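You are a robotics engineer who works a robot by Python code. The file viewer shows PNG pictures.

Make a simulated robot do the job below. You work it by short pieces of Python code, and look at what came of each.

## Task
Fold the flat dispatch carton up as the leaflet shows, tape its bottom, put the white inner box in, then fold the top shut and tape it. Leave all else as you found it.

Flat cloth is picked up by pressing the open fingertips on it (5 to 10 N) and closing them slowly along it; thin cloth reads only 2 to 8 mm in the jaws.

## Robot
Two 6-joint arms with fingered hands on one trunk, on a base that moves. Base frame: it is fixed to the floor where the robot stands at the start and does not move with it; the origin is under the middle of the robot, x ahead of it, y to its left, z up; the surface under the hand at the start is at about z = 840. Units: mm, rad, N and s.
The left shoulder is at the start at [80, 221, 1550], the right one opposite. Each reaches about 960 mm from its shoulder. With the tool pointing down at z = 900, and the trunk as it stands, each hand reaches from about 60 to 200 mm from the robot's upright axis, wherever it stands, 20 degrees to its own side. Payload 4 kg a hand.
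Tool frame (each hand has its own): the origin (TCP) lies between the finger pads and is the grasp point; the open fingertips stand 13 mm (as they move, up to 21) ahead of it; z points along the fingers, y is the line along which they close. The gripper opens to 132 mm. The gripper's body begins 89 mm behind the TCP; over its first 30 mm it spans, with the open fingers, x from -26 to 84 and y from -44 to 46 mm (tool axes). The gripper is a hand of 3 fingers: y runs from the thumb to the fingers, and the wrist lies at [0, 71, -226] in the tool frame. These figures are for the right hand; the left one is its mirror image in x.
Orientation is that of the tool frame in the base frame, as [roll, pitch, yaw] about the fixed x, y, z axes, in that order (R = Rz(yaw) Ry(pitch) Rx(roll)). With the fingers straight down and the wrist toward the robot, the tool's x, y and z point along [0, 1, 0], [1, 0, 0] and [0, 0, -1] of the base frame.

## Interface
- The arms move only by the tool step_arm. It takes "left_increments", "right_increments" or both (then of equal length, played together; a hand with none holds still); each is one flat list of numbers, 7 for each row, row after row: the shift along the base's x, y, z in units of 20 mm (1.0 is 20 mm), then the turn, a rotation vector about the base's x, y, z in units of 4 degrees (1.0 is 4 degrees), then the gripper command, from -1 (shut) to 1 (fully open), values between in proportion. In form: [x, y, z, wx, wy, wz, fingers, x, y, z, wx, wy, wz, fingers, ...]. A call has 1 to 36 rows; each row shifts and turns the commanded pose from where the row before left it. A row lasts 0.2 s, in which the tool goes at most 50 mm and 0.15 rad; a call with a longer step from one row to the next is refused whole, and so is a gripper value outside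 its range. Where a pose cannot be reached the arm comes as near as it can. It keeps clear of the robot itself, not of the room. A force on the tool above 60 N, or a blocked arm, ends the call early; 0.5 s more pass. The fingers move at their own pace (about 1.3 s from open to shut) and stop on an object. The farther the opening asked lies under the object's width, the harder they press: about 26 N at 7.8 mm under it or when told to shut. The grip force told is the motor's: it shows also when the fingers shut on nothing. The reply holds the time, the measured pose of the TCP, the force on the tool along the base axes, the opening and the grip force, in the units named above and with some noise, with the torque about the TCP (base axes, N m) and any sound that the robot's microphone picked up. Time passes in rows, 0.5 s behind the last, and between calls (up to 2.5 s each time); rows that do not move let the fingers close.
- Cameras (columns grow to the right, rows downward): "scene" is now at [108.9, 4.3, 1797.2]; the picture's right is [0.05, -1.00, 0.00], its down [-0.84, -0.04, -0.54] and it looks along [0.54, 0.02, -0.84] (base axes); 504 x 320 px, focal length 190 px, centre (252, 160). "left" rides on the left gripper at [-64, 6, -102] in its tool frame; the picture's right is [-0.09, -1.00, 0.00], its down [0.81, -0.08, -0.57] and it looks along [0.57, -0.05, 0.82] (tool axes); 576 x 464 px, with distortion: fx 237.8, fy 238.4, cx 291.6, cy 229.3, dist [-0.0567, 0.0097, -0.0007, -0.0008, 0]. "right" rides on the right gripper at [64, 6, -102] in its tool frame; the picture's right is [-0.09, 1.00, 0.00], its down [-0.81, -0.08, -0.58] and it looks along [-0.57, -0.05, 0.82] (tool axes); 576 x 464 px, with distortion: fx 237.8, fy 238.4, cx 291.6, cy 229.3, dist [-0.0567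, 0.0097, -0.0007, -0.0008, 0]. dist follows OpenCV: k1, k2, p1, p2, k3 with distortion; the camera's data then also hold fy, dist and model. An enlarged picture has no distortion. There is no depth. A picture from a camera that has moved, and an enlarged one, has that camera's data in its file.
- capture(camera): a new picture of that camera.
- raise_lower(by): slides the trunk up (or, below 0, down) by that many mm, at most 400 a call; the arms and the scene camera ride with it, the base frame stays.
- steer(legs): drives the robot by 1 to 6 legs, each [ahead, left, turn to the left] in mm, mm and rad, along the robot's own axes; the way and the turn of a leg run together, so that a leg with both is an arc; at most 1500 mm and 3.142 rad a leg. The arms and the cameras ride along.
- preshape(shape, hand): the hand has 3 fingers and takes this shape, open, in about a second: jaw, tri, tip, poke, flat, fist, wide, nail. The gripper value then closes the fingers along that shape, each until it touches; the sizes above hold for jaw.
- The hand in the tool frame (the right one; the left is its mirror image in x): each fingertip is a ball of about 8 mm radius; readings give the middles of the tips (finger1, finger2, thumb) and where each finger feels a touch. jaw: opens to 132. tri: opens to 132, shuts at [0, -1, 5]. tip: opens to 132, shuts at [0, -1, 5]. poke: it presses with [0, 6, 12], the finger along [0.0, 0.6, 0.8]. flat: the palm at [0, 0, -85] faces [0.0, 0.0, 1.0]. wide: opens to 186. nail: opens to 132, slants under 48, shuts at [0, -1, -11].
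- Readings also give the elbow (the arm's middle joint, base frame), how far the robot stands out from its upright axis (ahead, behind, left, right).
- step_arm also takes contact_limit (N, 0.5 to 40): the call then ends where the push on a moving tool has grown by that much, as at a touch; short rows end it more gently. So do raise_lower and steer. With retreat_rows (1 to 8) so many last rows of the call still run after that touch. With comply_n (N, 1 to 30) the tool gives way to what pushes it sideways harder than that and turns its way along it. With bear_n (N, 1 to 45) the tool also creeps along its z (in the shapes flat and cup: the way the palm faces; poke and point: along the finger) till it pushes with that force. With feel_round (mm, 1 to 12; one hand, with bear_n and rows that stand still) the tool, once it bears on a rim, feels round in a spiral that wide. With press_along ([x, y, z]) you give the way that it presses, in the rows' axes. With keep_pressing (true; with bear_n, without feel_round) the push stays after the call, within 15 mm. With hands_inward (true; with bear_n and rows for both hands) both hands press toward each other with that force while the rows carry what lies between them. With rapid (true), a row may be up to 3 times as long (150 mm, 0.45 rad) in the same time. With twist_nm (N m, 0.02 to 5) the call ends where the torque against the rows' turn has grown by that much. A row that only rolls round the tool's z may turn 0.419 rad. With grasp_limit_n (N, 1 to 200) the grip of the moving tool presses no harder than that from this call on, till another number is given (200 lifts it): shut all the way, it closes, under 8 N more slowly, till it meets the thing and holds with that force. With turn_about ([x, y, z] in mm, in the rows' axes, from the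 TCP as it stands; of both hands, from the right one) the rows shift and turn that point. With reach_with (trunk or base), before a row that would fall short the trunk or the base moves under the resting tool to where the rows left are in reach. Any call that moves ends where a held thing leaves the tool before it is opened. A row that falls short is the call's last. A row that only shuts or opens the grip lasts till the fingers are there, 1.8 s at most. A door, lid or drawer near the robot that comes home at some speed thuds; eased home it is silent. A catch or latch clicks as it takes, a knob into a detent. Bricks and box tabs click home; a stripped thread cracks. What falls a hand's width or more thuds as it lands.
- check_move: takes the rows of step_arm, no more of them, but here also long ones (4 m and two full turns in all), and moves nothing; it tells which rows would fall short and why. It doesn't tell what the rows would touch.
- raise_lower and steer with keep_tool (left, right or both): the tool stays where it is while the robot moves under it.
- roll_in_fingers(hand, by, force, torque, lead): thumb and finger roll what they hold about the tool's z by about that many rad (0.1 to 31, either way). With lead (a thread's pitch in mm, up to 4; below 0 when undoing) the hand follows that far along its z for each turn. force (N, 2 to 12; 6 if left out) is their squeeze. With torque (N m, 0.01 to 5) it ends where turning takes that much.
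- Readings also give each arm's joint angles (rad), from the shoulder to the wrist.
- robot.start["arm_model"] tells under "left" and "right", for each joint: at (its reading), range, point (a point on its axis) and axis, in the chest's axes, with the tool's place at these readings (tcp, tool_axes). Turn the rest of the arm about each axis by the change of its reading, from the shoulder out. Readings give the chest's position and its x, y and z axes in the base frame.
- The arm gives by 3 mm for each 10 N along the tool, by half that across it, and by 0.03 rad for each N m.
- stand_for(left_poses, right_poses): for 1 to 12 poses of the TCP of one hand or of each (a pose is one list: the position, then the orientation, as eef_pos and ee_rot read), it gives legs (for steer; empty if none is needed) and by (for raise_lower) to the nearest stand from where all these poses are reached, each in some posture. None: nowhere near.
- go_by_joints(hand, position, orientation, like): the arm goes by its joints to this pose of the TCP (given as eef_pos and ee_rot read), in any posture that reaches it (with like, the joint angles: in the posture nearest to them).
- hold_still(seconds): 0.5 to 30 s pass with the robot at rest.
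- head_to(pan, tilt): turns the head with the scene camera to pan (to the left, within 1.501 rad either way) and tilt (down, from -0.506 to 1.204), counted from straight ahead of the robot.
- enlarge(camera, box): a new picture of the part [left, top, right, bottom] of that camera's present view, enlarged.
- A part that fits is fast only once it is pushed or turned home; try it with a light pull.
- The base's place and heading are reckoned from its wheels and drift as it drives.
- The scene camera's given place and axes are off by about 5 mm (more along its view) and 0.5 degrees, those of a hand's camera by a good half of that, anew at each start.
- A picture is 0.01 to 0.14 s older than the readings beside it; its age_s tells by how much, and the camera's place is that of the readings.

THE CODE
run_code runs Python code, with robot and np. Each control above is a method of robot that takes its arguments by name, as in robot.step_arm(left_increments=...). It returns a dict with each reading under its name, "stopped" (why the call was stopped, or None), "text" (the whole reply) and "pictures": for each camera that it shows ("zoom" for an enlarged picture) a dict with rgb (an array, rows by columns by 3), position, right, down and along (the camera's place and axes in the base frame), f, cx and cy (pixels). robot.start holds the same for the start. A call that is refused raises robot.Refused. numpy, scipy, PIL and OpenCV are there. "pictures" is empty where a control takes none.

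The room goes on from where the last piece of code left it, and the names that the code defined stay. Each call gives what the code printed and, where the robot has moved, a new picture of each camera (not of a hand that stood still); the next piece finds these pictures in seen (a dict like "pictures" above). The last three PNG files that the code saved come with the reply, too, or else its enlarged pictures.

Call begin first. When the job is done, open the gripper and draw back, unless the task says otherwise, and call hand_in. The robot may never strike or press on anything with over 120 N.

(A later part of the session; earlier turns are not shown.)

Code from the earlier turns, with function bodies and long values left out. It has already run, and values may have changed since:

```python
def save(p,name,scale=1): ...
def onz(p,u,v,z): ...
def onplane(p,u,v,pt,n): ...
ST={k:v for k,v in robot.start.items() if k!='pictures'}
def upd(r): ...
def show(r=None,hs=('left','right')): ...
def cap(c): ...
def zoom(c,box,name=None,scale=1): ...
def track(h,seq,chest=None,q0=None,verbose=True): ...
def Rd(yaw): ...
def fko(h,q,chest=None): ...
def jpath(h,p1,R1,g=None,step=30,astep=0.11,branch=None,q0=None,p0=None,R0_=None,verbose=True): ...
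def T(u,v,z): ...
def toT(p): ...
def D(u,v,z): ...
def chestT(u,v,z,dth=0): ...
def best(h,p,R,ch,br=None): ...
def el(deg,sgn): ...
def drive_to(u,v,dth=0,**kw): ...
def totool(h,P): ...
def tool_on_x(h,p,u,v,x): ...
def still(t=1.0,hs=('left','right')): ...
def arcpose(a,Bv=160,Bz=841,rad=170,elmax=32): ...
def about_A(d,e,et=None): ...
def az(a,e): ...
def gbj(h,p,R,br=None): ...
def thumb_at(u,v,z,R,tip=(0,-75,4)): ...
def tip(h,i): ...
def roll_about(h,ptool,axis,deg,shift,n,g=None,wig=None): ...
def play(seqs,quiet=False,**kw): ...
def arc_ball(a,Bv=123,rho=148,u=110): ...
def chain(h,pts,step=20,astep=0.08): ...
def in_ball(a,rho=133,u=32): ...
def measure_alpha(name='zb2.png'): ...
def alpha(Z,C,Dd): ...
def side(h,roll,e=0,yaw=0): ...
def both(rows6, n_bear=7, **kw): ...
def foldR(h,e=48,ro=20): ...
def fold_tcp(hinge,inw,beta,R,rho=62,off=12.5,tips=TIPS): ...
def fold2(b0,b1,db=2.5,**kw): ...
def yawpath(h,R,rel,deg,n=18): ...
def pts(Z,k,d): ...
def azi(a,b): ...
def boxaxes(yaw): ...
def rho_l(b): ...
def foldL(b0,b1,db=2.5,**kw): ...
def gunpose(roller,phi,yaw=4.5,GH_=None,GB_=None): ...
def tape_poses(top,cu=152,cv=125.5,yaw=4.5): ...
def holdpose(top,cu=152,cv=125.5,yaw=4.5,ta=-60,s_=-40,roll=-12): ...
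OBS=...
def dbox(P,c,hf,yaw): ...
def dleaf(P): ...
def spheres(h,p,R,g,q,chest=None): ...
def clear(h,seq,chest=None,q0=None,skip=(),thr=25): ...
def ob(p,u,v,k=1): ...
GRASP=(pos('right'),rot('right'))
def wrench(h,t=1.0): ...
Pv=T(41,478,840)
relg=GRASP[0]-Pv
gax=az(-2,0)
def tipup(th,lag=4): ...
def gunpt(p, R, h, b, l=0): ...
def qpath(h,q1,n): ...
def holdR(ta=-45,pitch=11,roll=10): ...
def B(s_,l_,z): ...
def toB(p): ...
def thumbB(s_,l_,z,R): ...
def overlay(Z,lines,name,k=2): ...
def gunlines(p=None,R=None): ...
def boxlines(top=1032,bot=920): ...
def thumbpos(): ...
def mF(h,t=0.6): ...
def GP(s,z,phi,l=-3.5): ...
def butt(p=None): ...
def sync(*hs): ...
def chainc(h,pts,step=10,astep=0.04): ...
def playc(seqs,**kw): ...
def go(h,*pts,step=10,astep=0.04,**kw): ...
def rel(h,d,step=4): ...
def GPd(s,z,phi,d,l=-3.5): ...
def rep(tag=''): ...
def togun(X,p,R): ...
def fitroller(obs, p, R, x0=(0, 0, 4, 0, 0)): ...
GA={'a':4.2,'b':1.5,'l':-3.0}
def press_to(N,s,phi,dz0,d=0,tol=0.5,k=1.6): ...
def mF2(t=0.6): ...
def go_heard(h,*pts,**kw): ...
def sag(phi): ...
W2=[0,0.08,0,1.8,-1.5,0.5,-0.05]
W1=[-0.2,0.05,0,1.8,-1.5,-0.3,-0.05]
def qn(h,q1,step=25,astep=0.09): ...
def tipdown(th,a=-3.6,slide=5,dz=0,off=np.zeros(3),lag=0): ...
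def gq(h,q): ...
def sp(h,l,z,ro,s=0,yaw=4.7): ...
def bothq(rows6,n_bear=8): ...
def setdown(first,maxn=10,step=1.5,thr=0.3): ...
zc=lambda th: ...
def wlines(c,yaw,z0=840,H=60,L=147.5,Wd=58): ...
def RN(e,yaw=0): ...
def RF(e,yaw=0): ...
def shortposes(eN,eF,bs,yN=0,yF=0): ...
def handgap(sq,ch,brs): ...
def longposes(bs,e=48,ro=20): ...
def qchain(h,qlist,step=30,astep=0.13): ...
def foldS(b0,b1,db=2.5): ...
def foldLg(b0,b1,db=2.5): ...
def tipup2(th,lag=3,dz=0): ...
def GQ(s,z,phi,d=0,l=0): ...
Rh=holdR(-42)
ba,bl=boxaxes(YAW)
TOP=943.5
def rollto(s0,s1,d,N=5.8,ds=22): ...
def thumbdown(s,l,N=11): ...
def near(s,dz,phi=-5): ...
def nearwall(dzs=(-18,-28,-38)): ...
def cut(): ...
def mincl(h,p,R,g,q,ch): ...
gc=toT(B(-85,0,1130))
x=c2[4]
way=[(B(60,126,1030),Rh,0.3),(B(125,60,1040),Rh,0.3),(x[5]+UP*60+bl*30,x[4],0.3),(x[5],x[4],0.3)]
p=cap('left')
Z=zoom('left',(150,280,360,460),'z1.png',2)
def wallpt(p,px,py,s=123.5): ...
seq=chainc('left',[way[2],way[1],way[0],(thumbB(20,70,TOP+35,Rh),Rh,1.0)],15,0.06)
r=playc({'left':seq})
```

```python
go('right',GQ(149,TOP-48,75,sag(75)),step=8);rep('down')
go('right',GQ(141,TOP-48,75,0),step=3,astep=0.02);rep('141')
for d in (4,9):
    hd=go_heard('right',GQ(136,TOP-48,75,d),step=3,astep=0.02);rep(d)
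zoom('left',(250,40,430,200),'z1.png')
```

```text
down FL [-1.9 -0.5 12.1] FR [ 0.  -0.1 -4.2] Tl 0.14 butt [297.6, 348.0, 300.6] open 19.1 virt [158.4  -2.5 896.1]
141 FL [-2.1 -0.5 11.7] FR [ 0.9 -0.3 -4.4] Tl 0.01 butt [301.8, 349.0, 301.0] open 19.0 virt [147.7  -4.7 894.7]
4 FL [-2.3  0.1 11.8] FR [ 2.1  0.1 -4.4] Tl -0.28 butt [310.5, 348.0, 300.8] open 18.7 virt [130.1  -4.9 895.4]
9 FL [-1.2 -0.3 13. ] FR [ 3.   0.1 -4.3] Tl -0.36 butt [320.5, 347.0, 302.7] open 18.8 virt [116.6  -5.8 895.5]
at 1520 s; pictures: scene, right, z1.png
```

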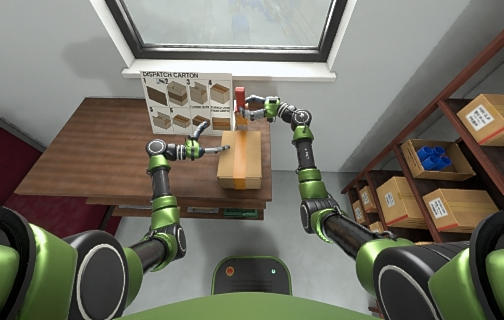

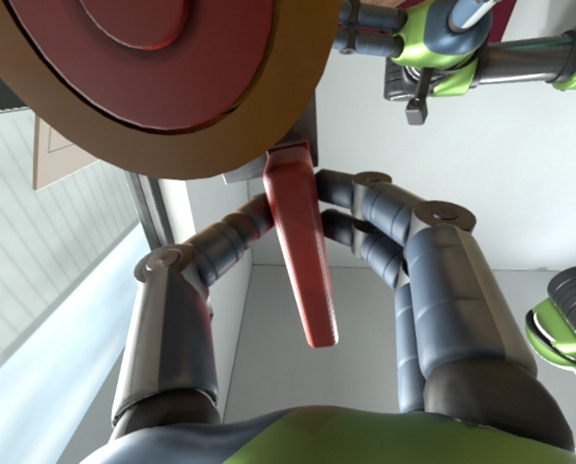

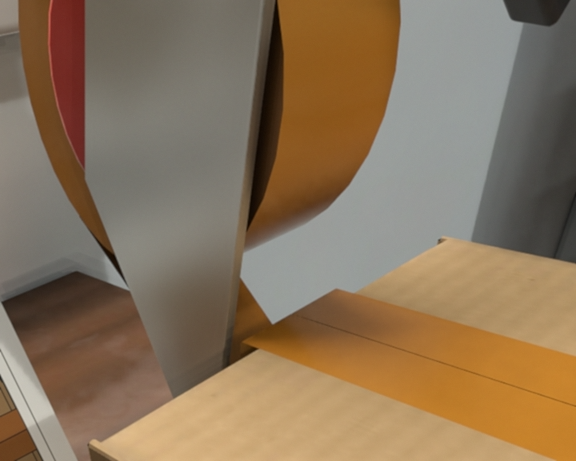

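```python
for d in (13,16,19,22):
    hd=go_heard('right',GQ(136,TOP-48,75,d),step=3,astep=0.02);rep(d)
    if hd:break
zoom('left',(250,40,430,200),'z1.png')
```

```text
13 FL [-1.8 -0.1 12.6] FR [ 3.4  0.2 -4.1] Tl -0.52 butt [329.9, 344.0, 305.2] open 19.1 virt [102.9  -5.3 895.8]
16 FL [-1.6 -0.4 12.9] FR [ 3.7  0.4 -4. ] Tl -0.63 butt [335.9, 344.0, 307.1] open 18.9 virt [ 94.4  -5.7 896.1]
!! ['heard: rip']
19 FL [-1.5 -0.6 12.6] FR [ 4.5  0.1 -3.9] Tl -0.69 butt [341.6, 341.0, 308.4] open 19.2 virt [ 85.2  -4.  898.5]
at 1525 s; pictures: scene, right, z1.png
```

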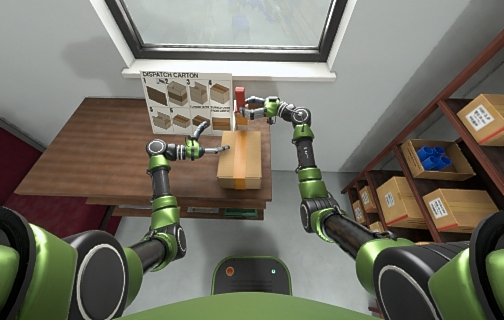

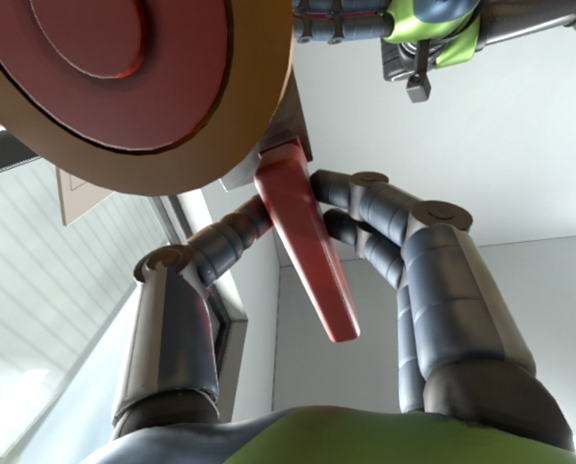

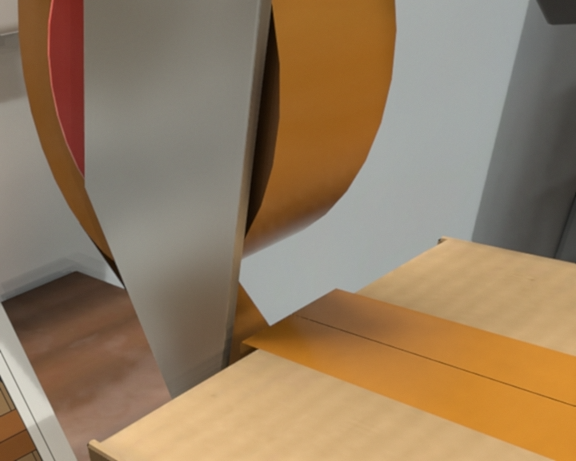

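```python
for dz in (-40,-32,-24,-16,-8):
    hd=go_heard('right',GQ(136,TOP+dz,75,20),step=2,astep=0.02);rep(dz)
zoom('left',(250,40,430,200),'z1.png')
```

```text
!! ['heard: snap, rip']
-40 FL [-1.6 -0.3 12.7] FR [ 4.4 -0.4 -4.6] Tl -0.73 butt [344.1, 341.0, 308.8] open 18.8 virt [ 81.1  -4.5 906.9]
!! ['heard: rip']
-32 FL [-1.8 -0.9 12.4] FR [ 3.9 -0.1 -4.5] Tl -0.72 butt [344.4, 342.0, 308.9] open 18.8 virt [ 81.9  -5.9 916.5]
-24 FL [-2.   0.1 12.6] FR [ 4.3 -0.  -4.6] Tl -0.75 butt [344.9, 342.0, 311.4] open 18.7 virt [ 81.6  -5.3 923.1]
-16 FL [-1.7 -0.5 12.6] FR [ 4.3  0.3 -4.5] Tl -0.72 butt [344.9, 342.0, 309.8] open 18.7 virt [ 81.1  -5.1 930.5]
!! ['heard: rip']
-8 FL [-1.8  0.  12.7] FR [ 4.6 -0.3 -4.6] Tl -0.73 butt [345.5, 343.0, 310.0] open 18.7 virt [ 81.9  -5.4 939.2]
at 1535 s; pictures: scene, right, z1.png
```

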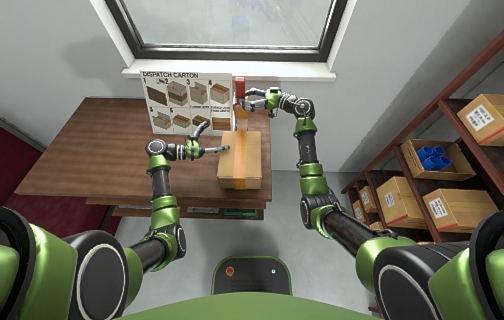

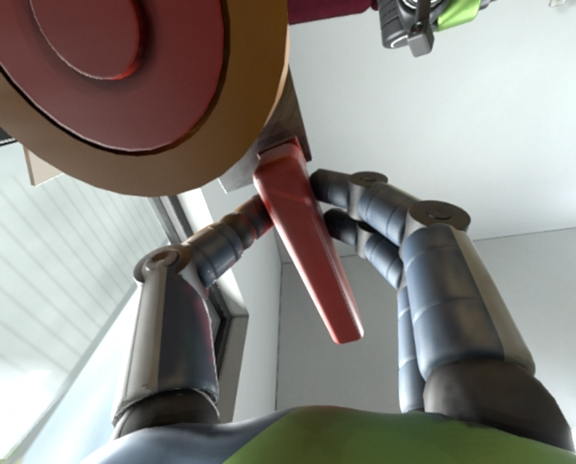

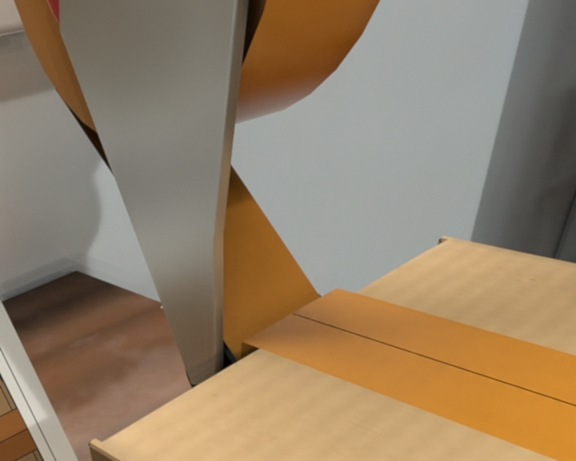

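```python
go('right',GQ(136,TOP-6,75,12),GQ(136,TOP-4,75,3),step=3,astep=0.03);rep('eased')
go('right',GQ(136,TOP+10,72,3),GQ(136,TOP+27,68,2),step=3,astep=0.03);rep('up')
print(GA)
zoom('left',(250,40,430,200),'z1.png');zoom('scene',(205,70,275,160),'z2.png')
```

```text
eased FL [-1.7 -0.6 12.3] FR [ 0.1  0.1 -4.1] Tl 0.11 butt [319.0, 352.0, 310.7] open 19.3 virt [132.   -4.6 939.9]
up FL [-1.5 -0.6 12.2] FR [ 0.1  0.1 -3.8] Tl 0.16 butt [315.0, 351.0, 308.6] open 19.3 virt [137.2  -3.7 969.4]
{'a': np.float64(-0.8367346938775508), 'b': 1.5, 'l': -1.5}
at 1542 s; pictures: scene, right, z1.png, z2.png
```

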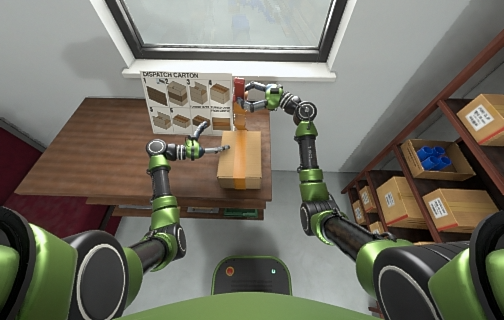

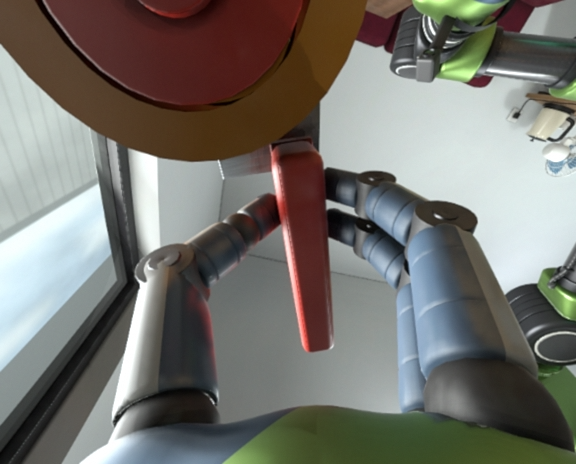

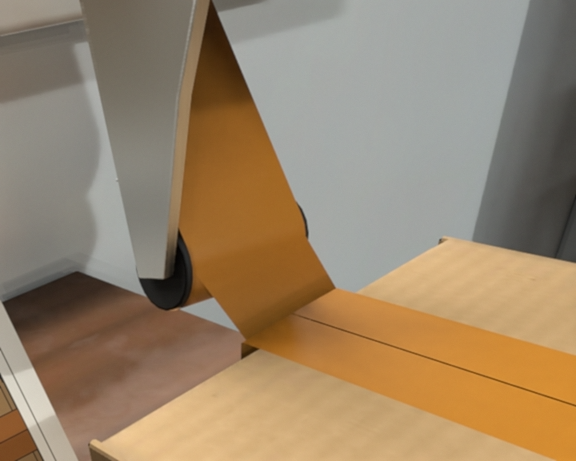

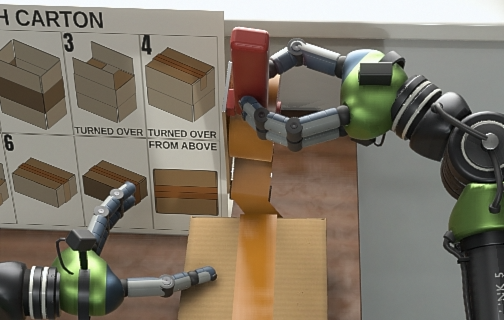

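```python
GA['a']=1+(315.0-301.5)/2.45;GA['l']=-7.0;print(GA)
go('right',GQ(126,TOP+29,60,sag(60)),step=4,astep=0.03);rep('a')
GA['a']=1+(butt()[0]-299.8)/2.45;print(GA)
go('right',GQ(111,TOP+24,55,sag(55)),step=4,astep=0.03);rep('b')
zoom('left',(250,40,430,200),'z1.png');zoom('scene',(205,90,275,180),'z2.png')
```

```text
{'a': 6.5102040816326525, 'b': 1.5, 'l': -7.0}
a FL [-1.3  0.1 12.2] FR [ 0.1  0.1 -4.2] Tl 0.21 butt [311.4, 350.0, 305.6] open 19.4 virt [116.5 -10.1 968.4]
{'a': np.float64(5.693877551020408), 'b': 1.5, 'l': -7.0}
b FL [-1.5 -0.3 12.2] FR [ 0.  -0.1 -3.8] Tl 0.24 butt [308.2, 351.0, 300.6] open 18.6 virt [106.1  -9.9 964.7]
at 1548 s; pictures: scene, right, z1.png, z2.png
```

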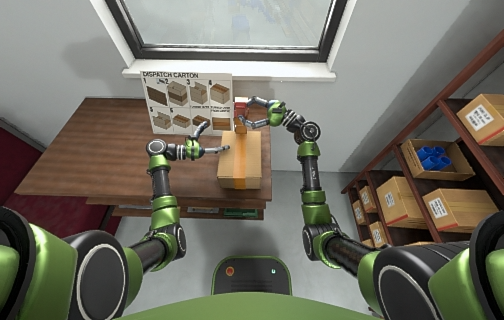

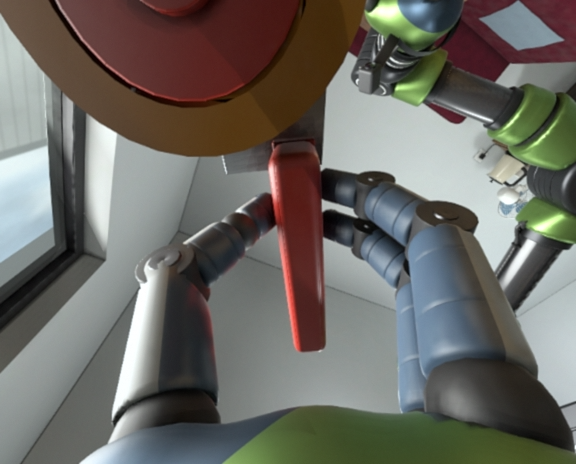

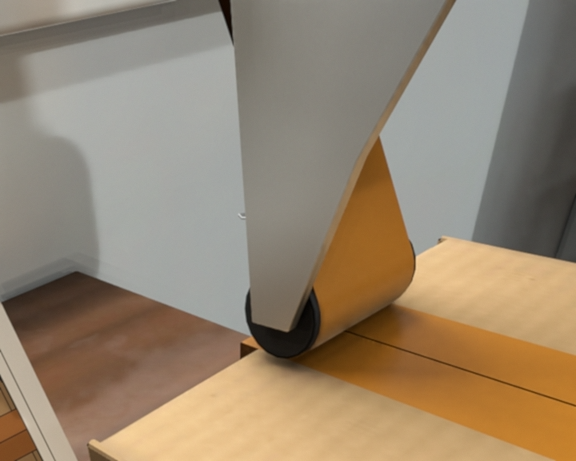

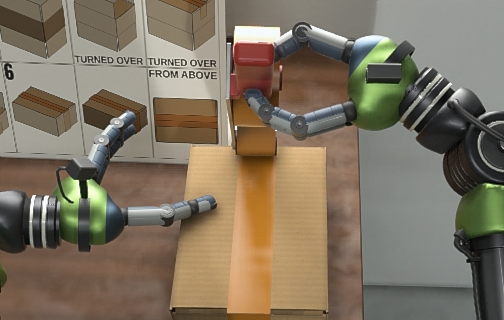

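```python
GA['a']=1+(308.2-299.5)/2.45
d=-2.0
for k in range(7):
    hd=go_heard('right',GQ(111,TOP+16,55,d),step=2,astep=0.02);FL,FR=mF2(0.6);f=FR[2]+4.1;print(d,round(f,1),FL)
    if f>5.0:break
    d+=1.5
rep('on')
d=rollto(111,23,d)
zoom('scene',(205,100,275,190),'z2.png')
```

```text
-2.0 2.1 [-1.  -0.4 12.3]
-0.5 2.7 [-1.  -0.6 12.2]
1.0 2.9 [-1.1 -0.8 12. ]
!! ['heard: rip']
2.5 4.4 [-1.2 -0.  12.5]
4.0 4.6 [-0.9 -0.2 12.2]
5.5 5.0 [-1.1 -0.  12.4]
7.0 7.1 [-0.7  0.1 11.8]
on FL [-0.2 -0.7 11.6] FR [0.5 0.1 4.1] Tl -0.55 butt [333.3, 344.0, 307.4] open 19.7 virt [ 82.1 -10.3 951.2]
!! ['heard: rip']
89 7.0 7.8 [-0.3  0.2 12. ]
!! ['heard: rip']
67 5.5 6.9 [-0.6 -0.2 12.2]
!! ['heard: rip']
45 4.3 5.4 [-0.7 -0.5 11.6]
!! ['heard: rip']
23 4.7 5.2 [-0.6  0.3 12. ]
at 1569 s; pictures: scene, right, z2.png
```

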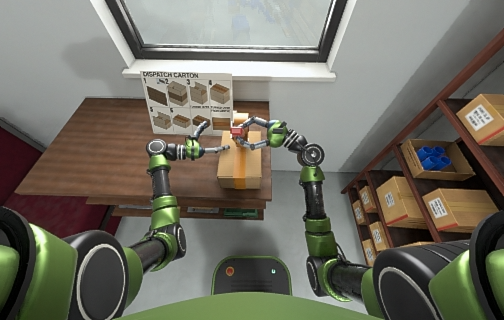

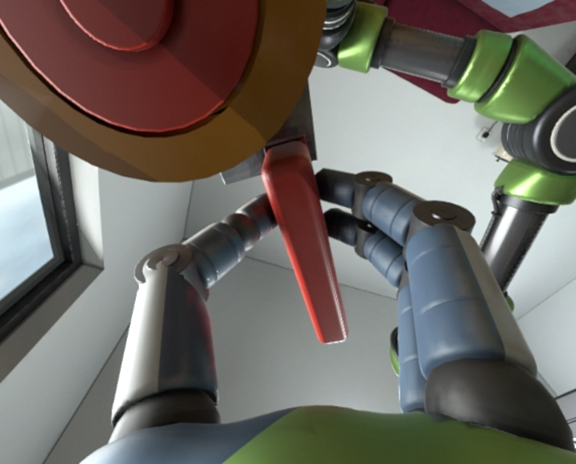

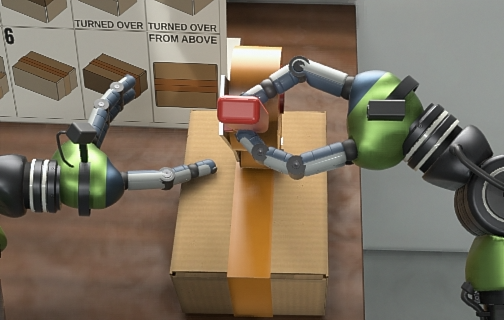

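```python
d=rollto(23,-111,d);rep('end')
zoom('scene',(205,110,275,200),'z2.png')
```

```text
!! ['heard: rip']
4 5.4 6.6 [-0.8  0.1 11.7]
!! ['heard: rip']
-15 4.5 5.7 [-1.5  0.3 12.2]
!! ['heard: rip']
-34 4.6 5.2 [-0.6 -0.1 12.2]
!! ['heard: rip']
-54 5.3 6.5 [-0.9  0.2 11.8]
!! ['heard: rip']
-73 4.5 4.9 [-0.6  0.2 11.8]
!! ['heard: rip']
-92 5.5 5.9 [-0.9 -0.5 11.8]
!! ['heard: rip']
-111 5.4 5.5 [-0.7 -0.1 11.4]
end FL [-0.8  0.2 11.8] FR [0.6 0.3 0.9] Tl -0.37 butt [329.1, 341.0, 306.7] open 19.3 virt [-135.4   -6.2  951.9]
at 1585 s; pictures: scene, right, z2.png
```

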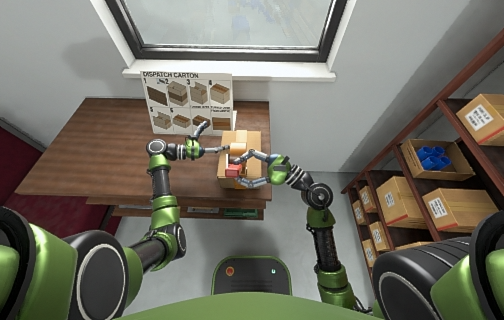

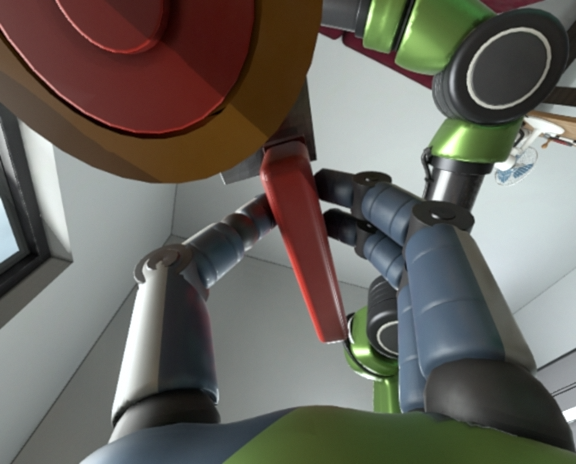

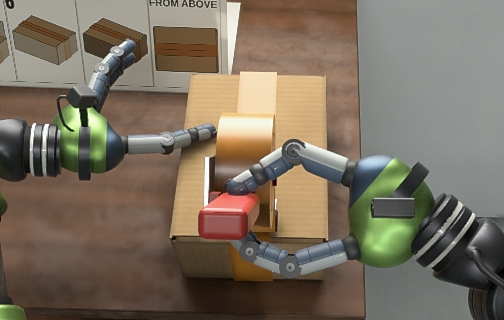

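```python
go('right',GQ(-111,TOP+18,55,0),GQ(-111,TOP+30,55,-3),step=3,astep=0.03)
go('left',(thumbB(20,60,TOP+19,Rh),Rh));rep('lifted')
GA['a']=1+(butt()[0]-299.5)/2.45;print(GA)
r=upd(robot.steer(legs=[[-90,0,0]],keep_tool='both'));sync();print(r['stopped'],toT(np.array(ST['chest position'])))
thumbdown(-10,60)
go('right',GQ(-130,TOP+33,42,sag(42)),GQ(-146,TOP+26,28,sag(28)),GQ(-155,TOP+10,12,sag(12)),GQ(-155,TOP-6,-5,sag(-3)),step=6,astep=0.04);rep('round')
zoom('scene',(200,115,290,205),'z2.png')
```

```text
lifted FL [-0.1  0.1 -0.1] FR [ 0.1 -0.3 -4.3] Tl 0.22 butt [304.5, 350.0, 300.6] open 19.8 virt [-113.8   -7.9  971.9]
{'a': np.float64(2.9999999999999907), 'b': 1.5, 'l': -7.0}
None [-482.4   69.8 1356. ]
[-1.6 -0.8 14.4] [ -9.1  61.1 952. ]
round FL [-1.6 -1.2 13.7] FR [ 0. -0. -4.] Tl 0.31 butt [300.7, 346.0, 300.1] open 19.8 virt [-154.8   -9.2  948.1]
at 1612 s; pictures: scene, right, left, z2.png
```

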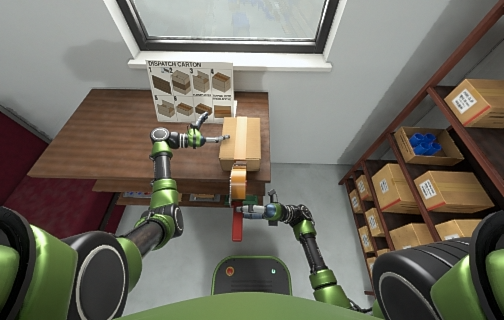

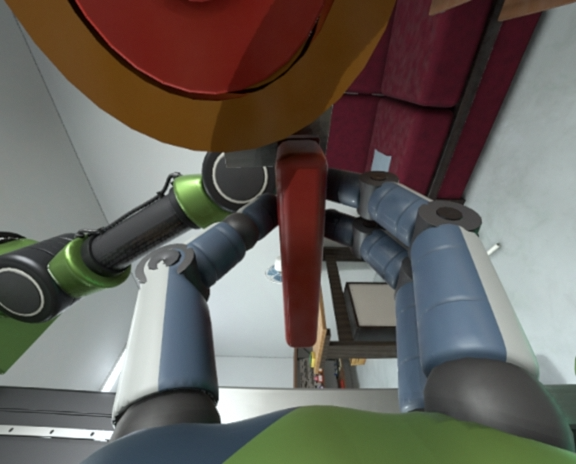

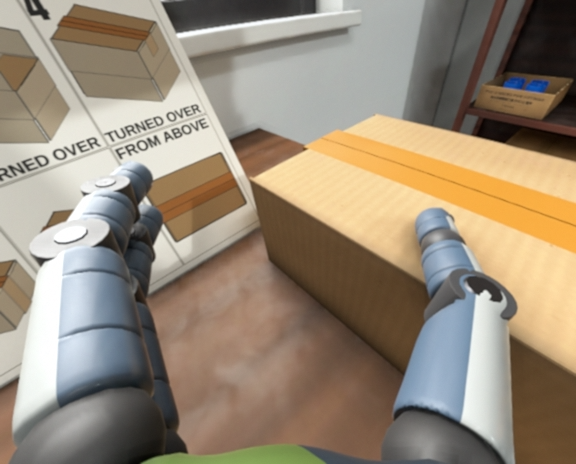

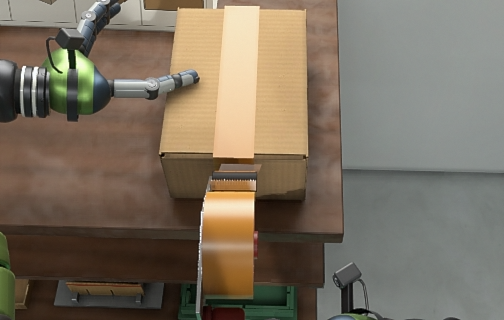

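```python
GA['a']=1+(300.7-297.0)/2.45
s_=nearwall();rep('wall')
zoom('scene',(200,115,290,205),'z2.png')
```

```text
-146 [-1.4 -1.1 13.8] [ 0.5 -0.4 -3.8]
-144 [-1.5 -0.3 14.2] [ 0.2  0.2 -3.9]
!! ['heard: rip']
-142 [-0.9 -0.8 13. ] [-4.2 -0.1 -3.6]
-141.0 [-0.3 -1.3 13.3] [-5.5  0.2 -3.4]
!! ['heard: rip']
-18 -141.0 [-0.6 -1.2 13.1] [-4.2 -0.3 -3.8]
-18 -140.2 [-0.  -0.9 13.1] [-5.8 -0.1 -3.3]
-28 -140.2 [ 0.5 -0.7 13.6] [-3.7  0.1 -3.7]
-28 -139.39999999999998 [ 0.1 -0.3 13.3] [-5.6  0.3 -3.7]
!! ['heard: rip']
-38 -139.39999999999998 [ 0.2 -0.7 13.1] [-6.3 -0.3 -3.7]
wall FL [ 0.3 -0.3 13.2] FR [-5.9 -0.5 -3.7] Tl 0.32 butt [297.0, 344.0, 299.6] open 19.6 virt [-141.5   -7.9  918.1]
at 1626 s; pictures: scene, right, z2.png
```

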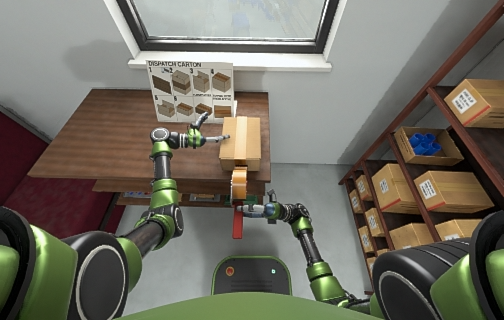

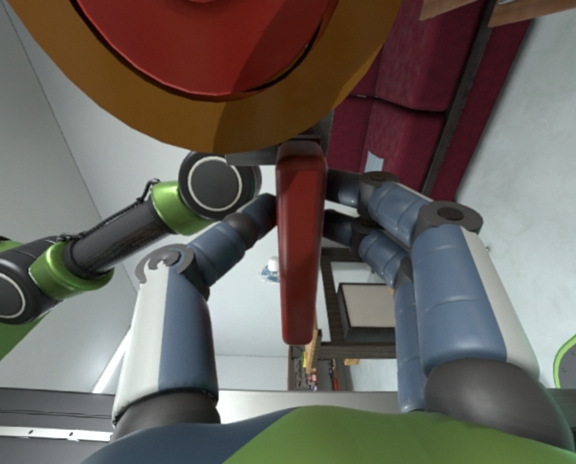

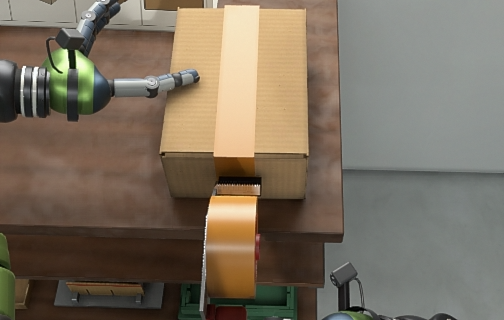

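```python
go('right',near(-144,-38))
go('right',*[GQ(s_,TOP-42,phi,sag(phi)) for phi,s_ in ((15,-145),(35,-146),(57,-151))],step=9,astep=0.05);rep('tilted')
GA['a']=1.0+(butt()[0]-299.5)/2.45;print(GA)
for s_,d in ((-147,0),(-143,0),(-140,0),(-138,-1.5),(-138,-3),(-138,-4.5),(-138,-6),(-138,-7.5)):
    hd=go_heard('right',GQ(s_,TOP-44,57,sag(57)+d),step=3,astep=0.03);rep((s_,d))
    if hd:break
zoom('scene',(200,115,290,205),'z2.png')
```

```text
tilted FL [-0.6 -0.2 13.9] FR [ 0.4  0.1 -4.2] Tl 0.22 butt [294.2, 343.0, 298.0] open 19.2 virt [-145.6  -10.1  906.8]
{'a': np.float64(-1.1632653061224536), 'b': 1.5, 'l': -7.0}
(-147, 0) FL [-0.3 -0.2 13.8] FR [-0.  -0.  -4.1] Tl 0.25 butt [293.4, 343.0, 298.2] open 19.2 virt [-130.1   -9.2  907.9]
(-143, 0) FL [-0.  -0.7 13.7] FR [-0.3 -0.2 -4.1] Tl 0.26 butt [293.5, 343.0, 298.4] open 19.2 virt [-126.5   -9.4  908.3]
(-140, 0) FL [-0.3 -0.8 13.7] FR [ 0.2  0.2 -3.8] Tl 0.24 butt [293.1, 343.0, 298.3] open 19.2 virt [-124.9  -10.6  905.9]
(-138, -1.5) FL [-0.1  0.3 13.9] FR [-1.2 -0.1 -4. ] Tl 0.40 butt [289.3, 343.0, 297.3] open 18.7 virt [-119.3  -10.   909.3]
(-138, -3) FL [-0.1 -0.5 13.8] FR [-1.6 -0.4 -4.3] Tl 0.45 butt [286.4, 342.0, 296.7] open 18.9 virt [-115.2  -10.1  912.8]
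!! ['heard: snap']
(-138, -4.5) FL [-0.  -0.1 13.8] FR [-2.  -0.1 -3.9] Tl 0.56 butt [283.4, 342.0, 295.6] open 18.9 virt [-111.8  -10.   914.7]
at 1642 s; pictures: scene, right, z2.png
```

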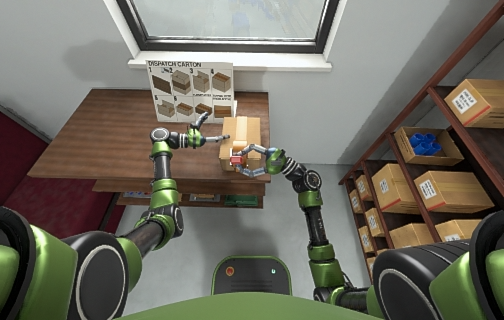

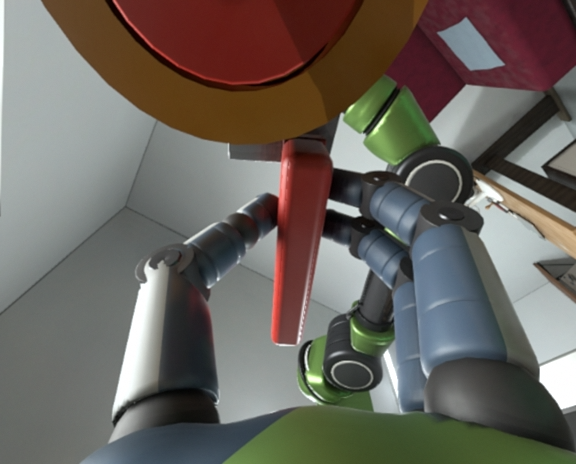

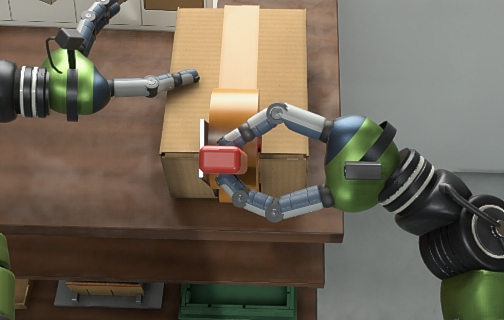

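```python
go('right',GQ(-141,TOP-44,57,sag(57)+1),GQ(-170,TOP-36,60,sag(60)),GQ(-175,TOP+45,78,sag(78)),GQ(-115,TOP+60,80,sag(80)),step=12,astep=0.05)
go('left',(thumbB(-10,60,TOP+19,Rh),Rh),(thumbB(-10,70,TOP+35,Rh),Rh));rep()
zoom('scene',(200,105,280,185),'z1.png');zoom('left',(230,90,450,260),'z3.png')
```

```text
FL [-0.   0.2  0.1] FR [-0.3 -0.2 -3.9] Tl 0.11 butt [295.1, 344.0, 301.3] open 18.4 virt [-104.2  -10.1 1002.2]
at 1649 s; pictures: scene, right, left, z1.png, z3.png
```

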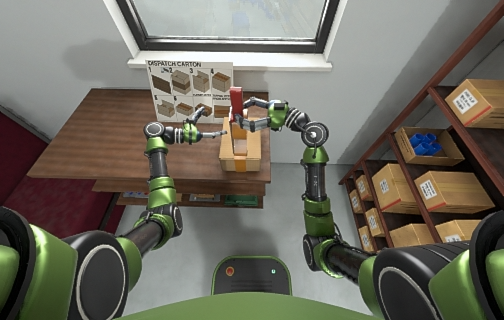

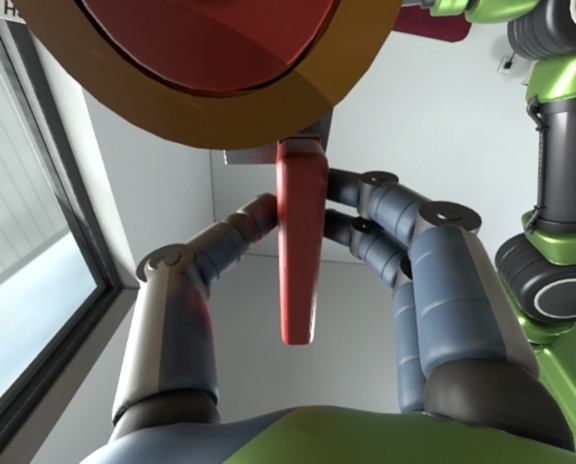

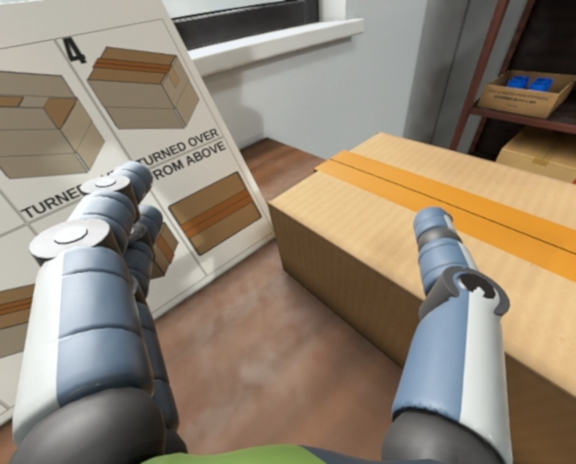

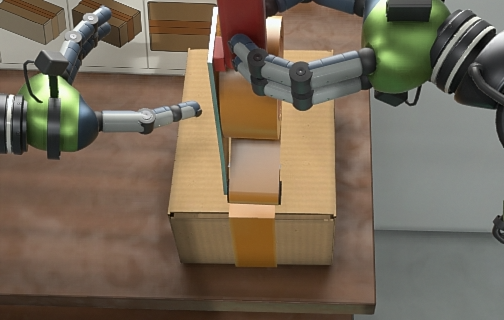

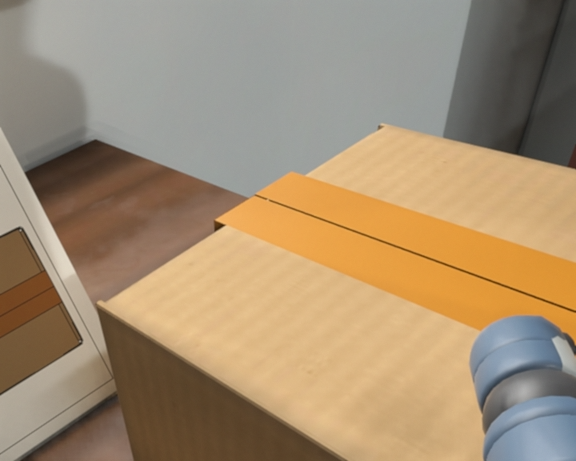

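```python
r=upd(robot.steer(legs=[[86,0,0]],keep_tool='both'));sync();print(r['stopped'],toT(np.array(ST['chest position'])))
OBS['gun']=(tuple(gc),(85,35,135),-0.7)
R3=x[4]
seq=chainc('left',way[:3],15,0.06);clear('left',seq,thr=25)
r=playc({'left':seq});p1=cap('left');save(p1,'l1.png',2)
r=go('left',(x[5]+ba*8+bl*15,x[4],0.3),step=12)
p=cap('left');Z=zoom('left',(170,260,400,460),'z1.png',2)
```

```text
None [-396.2   70.8 1356.9]
left clearance ok
at 1659 s; pictures: scene, left, l1.png, z1.png
```

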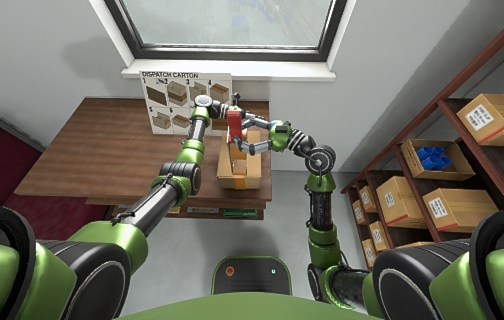

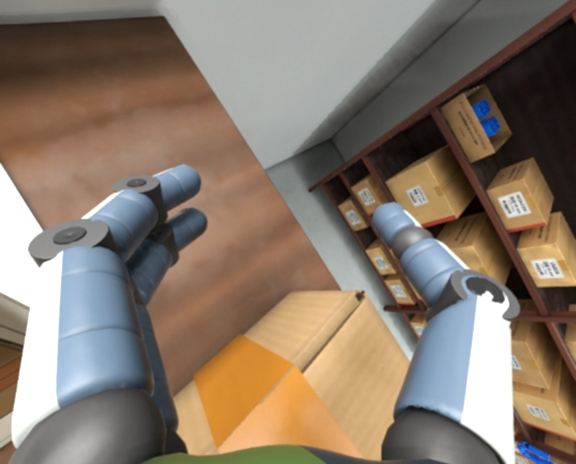

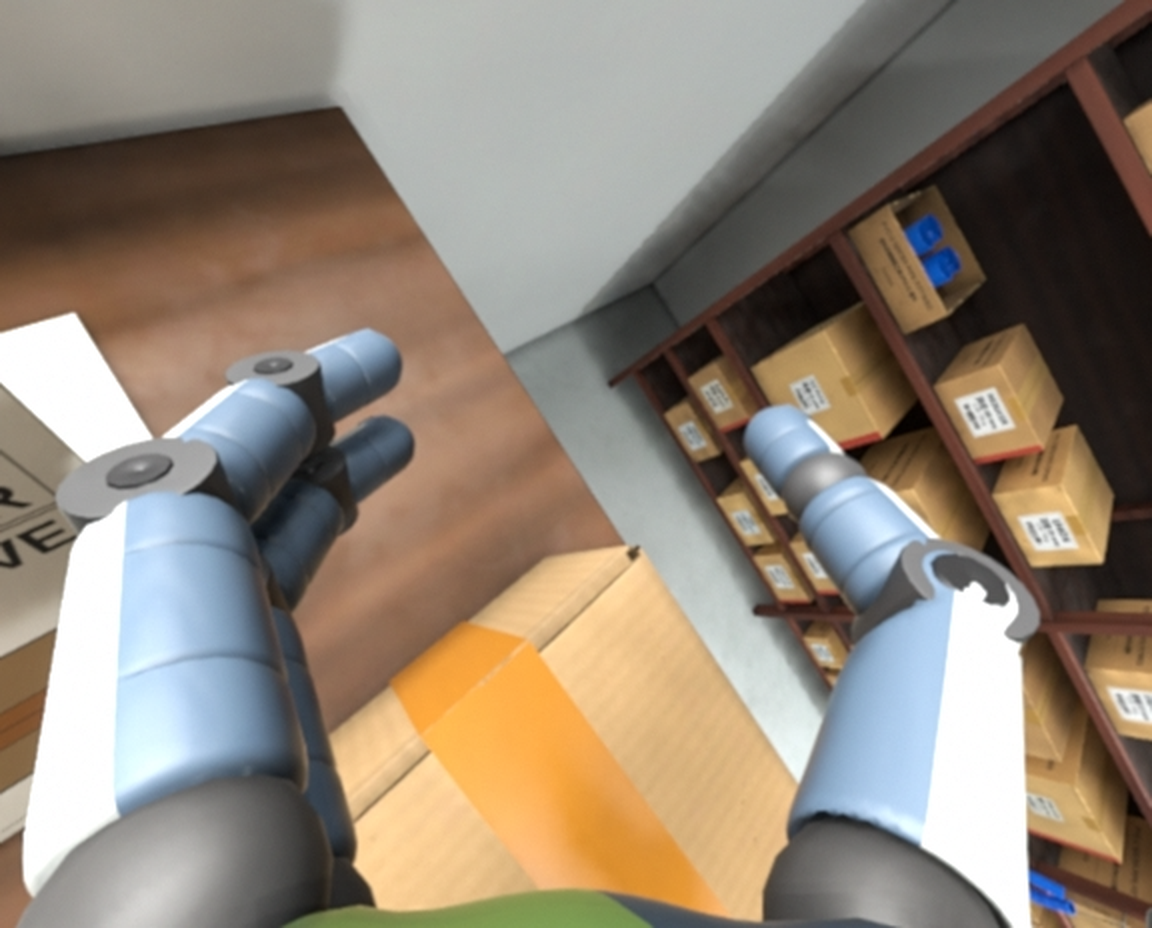

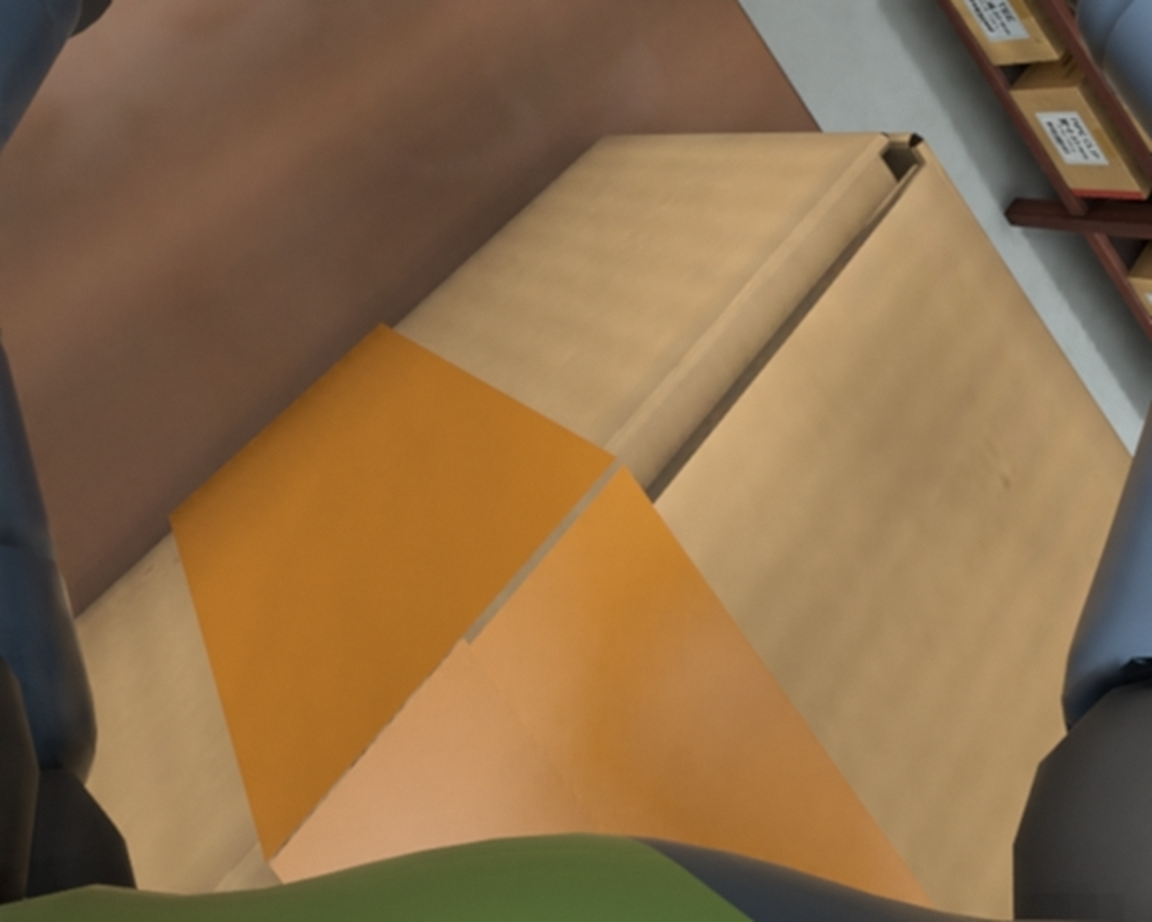

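```python
seq=chainc('left',[way[2],way[1],way[0],(thumbB(-10,90,TOP+50,Rh),Rh,1.0)],15,0.06)
clear('left',seq,thr=20)
r=playc({'left':seq})
del OBS['gun']
r=upd(robot.steer(legs=[[-90,0,0]],keep_tool='both'));sync();print(r['stopped'],toT(np.array(ST['chest position'])))
seq=chainc('right',[GQ(-110,TOP+85,84,sag(84),-90)],12,0.05);m,_=track('right',seq)
if m>0.05: playc({'right':seq})
rep()
print(W1,W2,ST['trunk travel left (down, up)'])
print(Pv,relg,gax,toT(Pv),toT(GRASP[0]))
```

```text
left clearance ok
None [-483.5   71.  1356.1]
right min margin 0.47 at 2/8 [-0.01, 0.2, 0.0, 2.1, -2.02, 0.99, 0.68] jump 0.03 end [0.13, 0.27, 0.0, 2.08, -1.95, 1.12, 0.73]
 FL [0.1 0.  0.1] FR [ 0.   0.  -4.2] Tl 0.08 butt [295.6, 343.0, 299.3] open 18.5 virt [ -99.3 -101.3 1029.9]
[-0.2, 0.05, 0, 1.8, -1.5, -0.3, -0.05] [0, 0.08, 0, 1.8, -1.5, 0.5, -0.05] [-609.0, 231.0]
[601.2 126.8 840. ] [ 21.9 201.3  31.5] [1.  0.1 0. ] [ 41. 478. 840.] [ 80.4 676.7 871.5]
at 1671 s; pictures: scene, right, left
```

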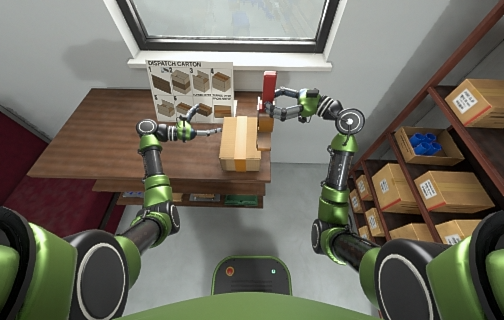

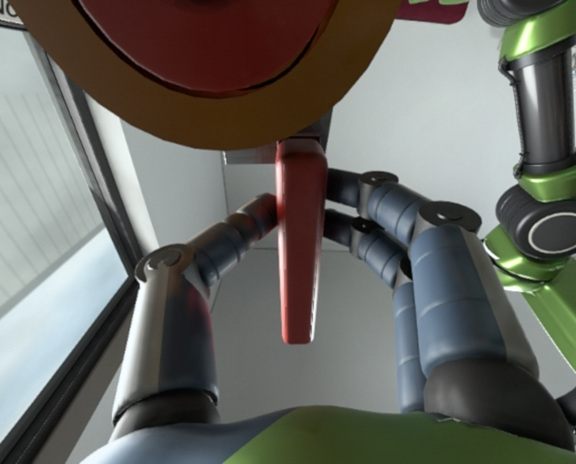

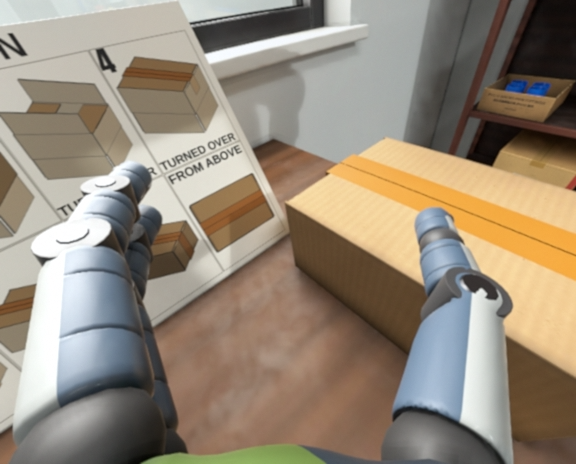

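```python
r=upd(robot.raise_lower(by=215));sync();print(r['stopped'],toT(np.array(ST['chest position'])))
sl=qchain('left',[[1.25,-0.15,0,2.2,0.88,-1.9,-0.2]])
sr=qn('right',W2,20,0.07)
track('left',sl);clear('left',sl);track('right',sr);clear('right',sr)
for p_,R_,g_ in sr[::4]+[sr[-1]]: print('tcp',toT(p_),'roller',toT(gunpt(p_,R_,0,0)))
for p_,R_,g_ in sl[::3]+[sl[-1]]: print('L',toT(p_))
n=max(len(sl),len(sr));pad=lambda s:s+[s[-1]]*(n-len(s))
print(handgap({'left':pad(sl)[::2],'right':pad(sr)[::2]},None,(-1,1)))
```

```text
None [-482.6   71.7 1569.2]
left min margin 0.11 at 18/19 [1.25, -0.15, 0.0, 2.2, 0.88, -1.9, -0.2] jump 0.05 end [1.25, -0.15, 0.0, 2.2, 0.88, -1.9, -0.2]
left clearance ok
right min margin 0.50 at 0/11 [0.12, 0.25, 0.0, 2.06, -1.91, 1.07, 0.66] jump 0.07 end [0.0, 0.08, 0.0, 1.8, -1.5, 0.5, -0.05]
right clearance ok
tcp [  72.8   25.2 1428.3] roller [  77.6   28.6 1238.7]
tcp [  95.3   35.3 1397.4] roller [ 123.2   53.2 1210.7]
tcp [ 123.7   36.3 1349.9] roller [ 162.    58.3 1165.4]
tcp [ 137.8   33.3 1317.2] roller [ 175.4   52.4 1132.3]
L [ 199.   291.1 1219.2]
L [ 165.9  366.4 1208.5]
L [ 123.1  432.6 1200.7]
L [  72.7  488.4 1195.8]
L [  16.9  533.2 1194.1]
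L [ -42.2  566.6 1195.4]
L [-102.4  588.7 1200.1]
L [-102.4  588.7 1200.1]
(291, 'tip', 'tip')
at 1674 s; pictures: scene, right, left
```

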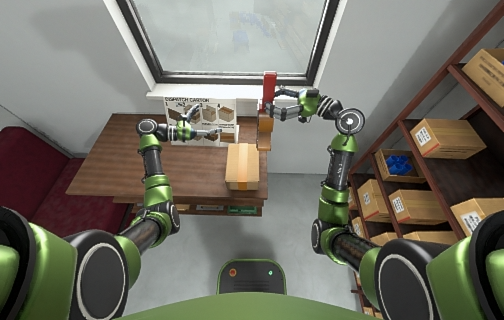

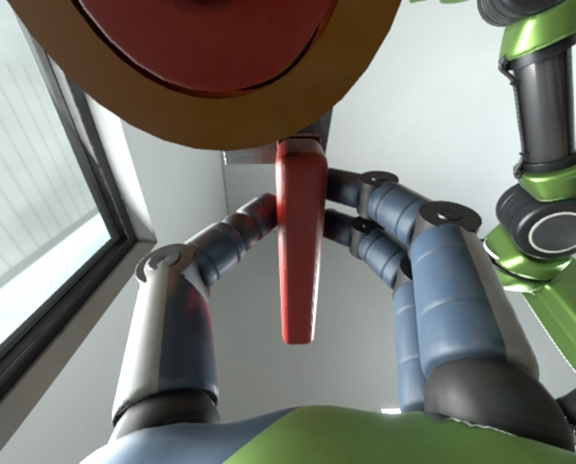

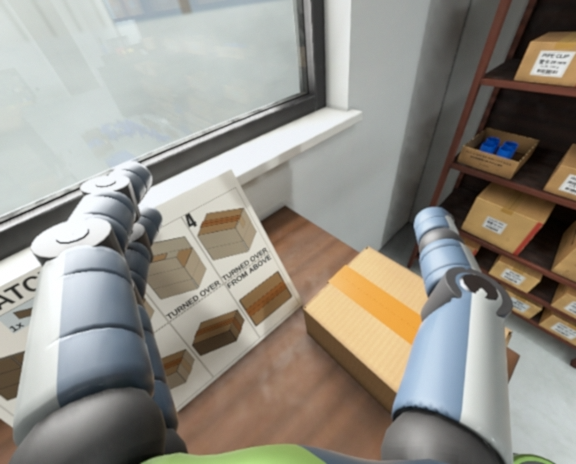

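```python
playc({'left':sl,'right':sr});rep()
for t in np.linspace(0,1,5):
    p_,R_=fko('right',np.array(W2)*(1-t)+np.array(W1)*t);print('tcp',toT(p_),'roller',toT(gunpt(p_,R_,0,0)))
print(ST['right_joint angles'])
```

```text
FL [ 0.1  0.1 -0.2] FR [-0.1  0.2 -3.9] Tl 0.17 butt [293.7, 339.0, 298.0] open 18.5 virt [   7.5  -70.  1132.4]
tcp [ 135.6   32.3 1319. ] roller [ 173.5   51.3 1134.2]
tcp [ 158.2   27.7 1322.8] roller [ 195.    52.6 1138.4]
tcp [ 176.5   19.4 1323.5] roller [ 212.4   49.7 1139.7]
tcp [ 189.9    7.8 1321.2] roller [ 225.2   43.  1138.2]
tcp [ 197.9   -6.3 1316. ] roller [ 232.9   33.4 1133.8]
[0.003, 0.079, 0.0, 1.801, -1.508, 0.508, -0.042]
at 1679 s; pictures: scene, right, left
```

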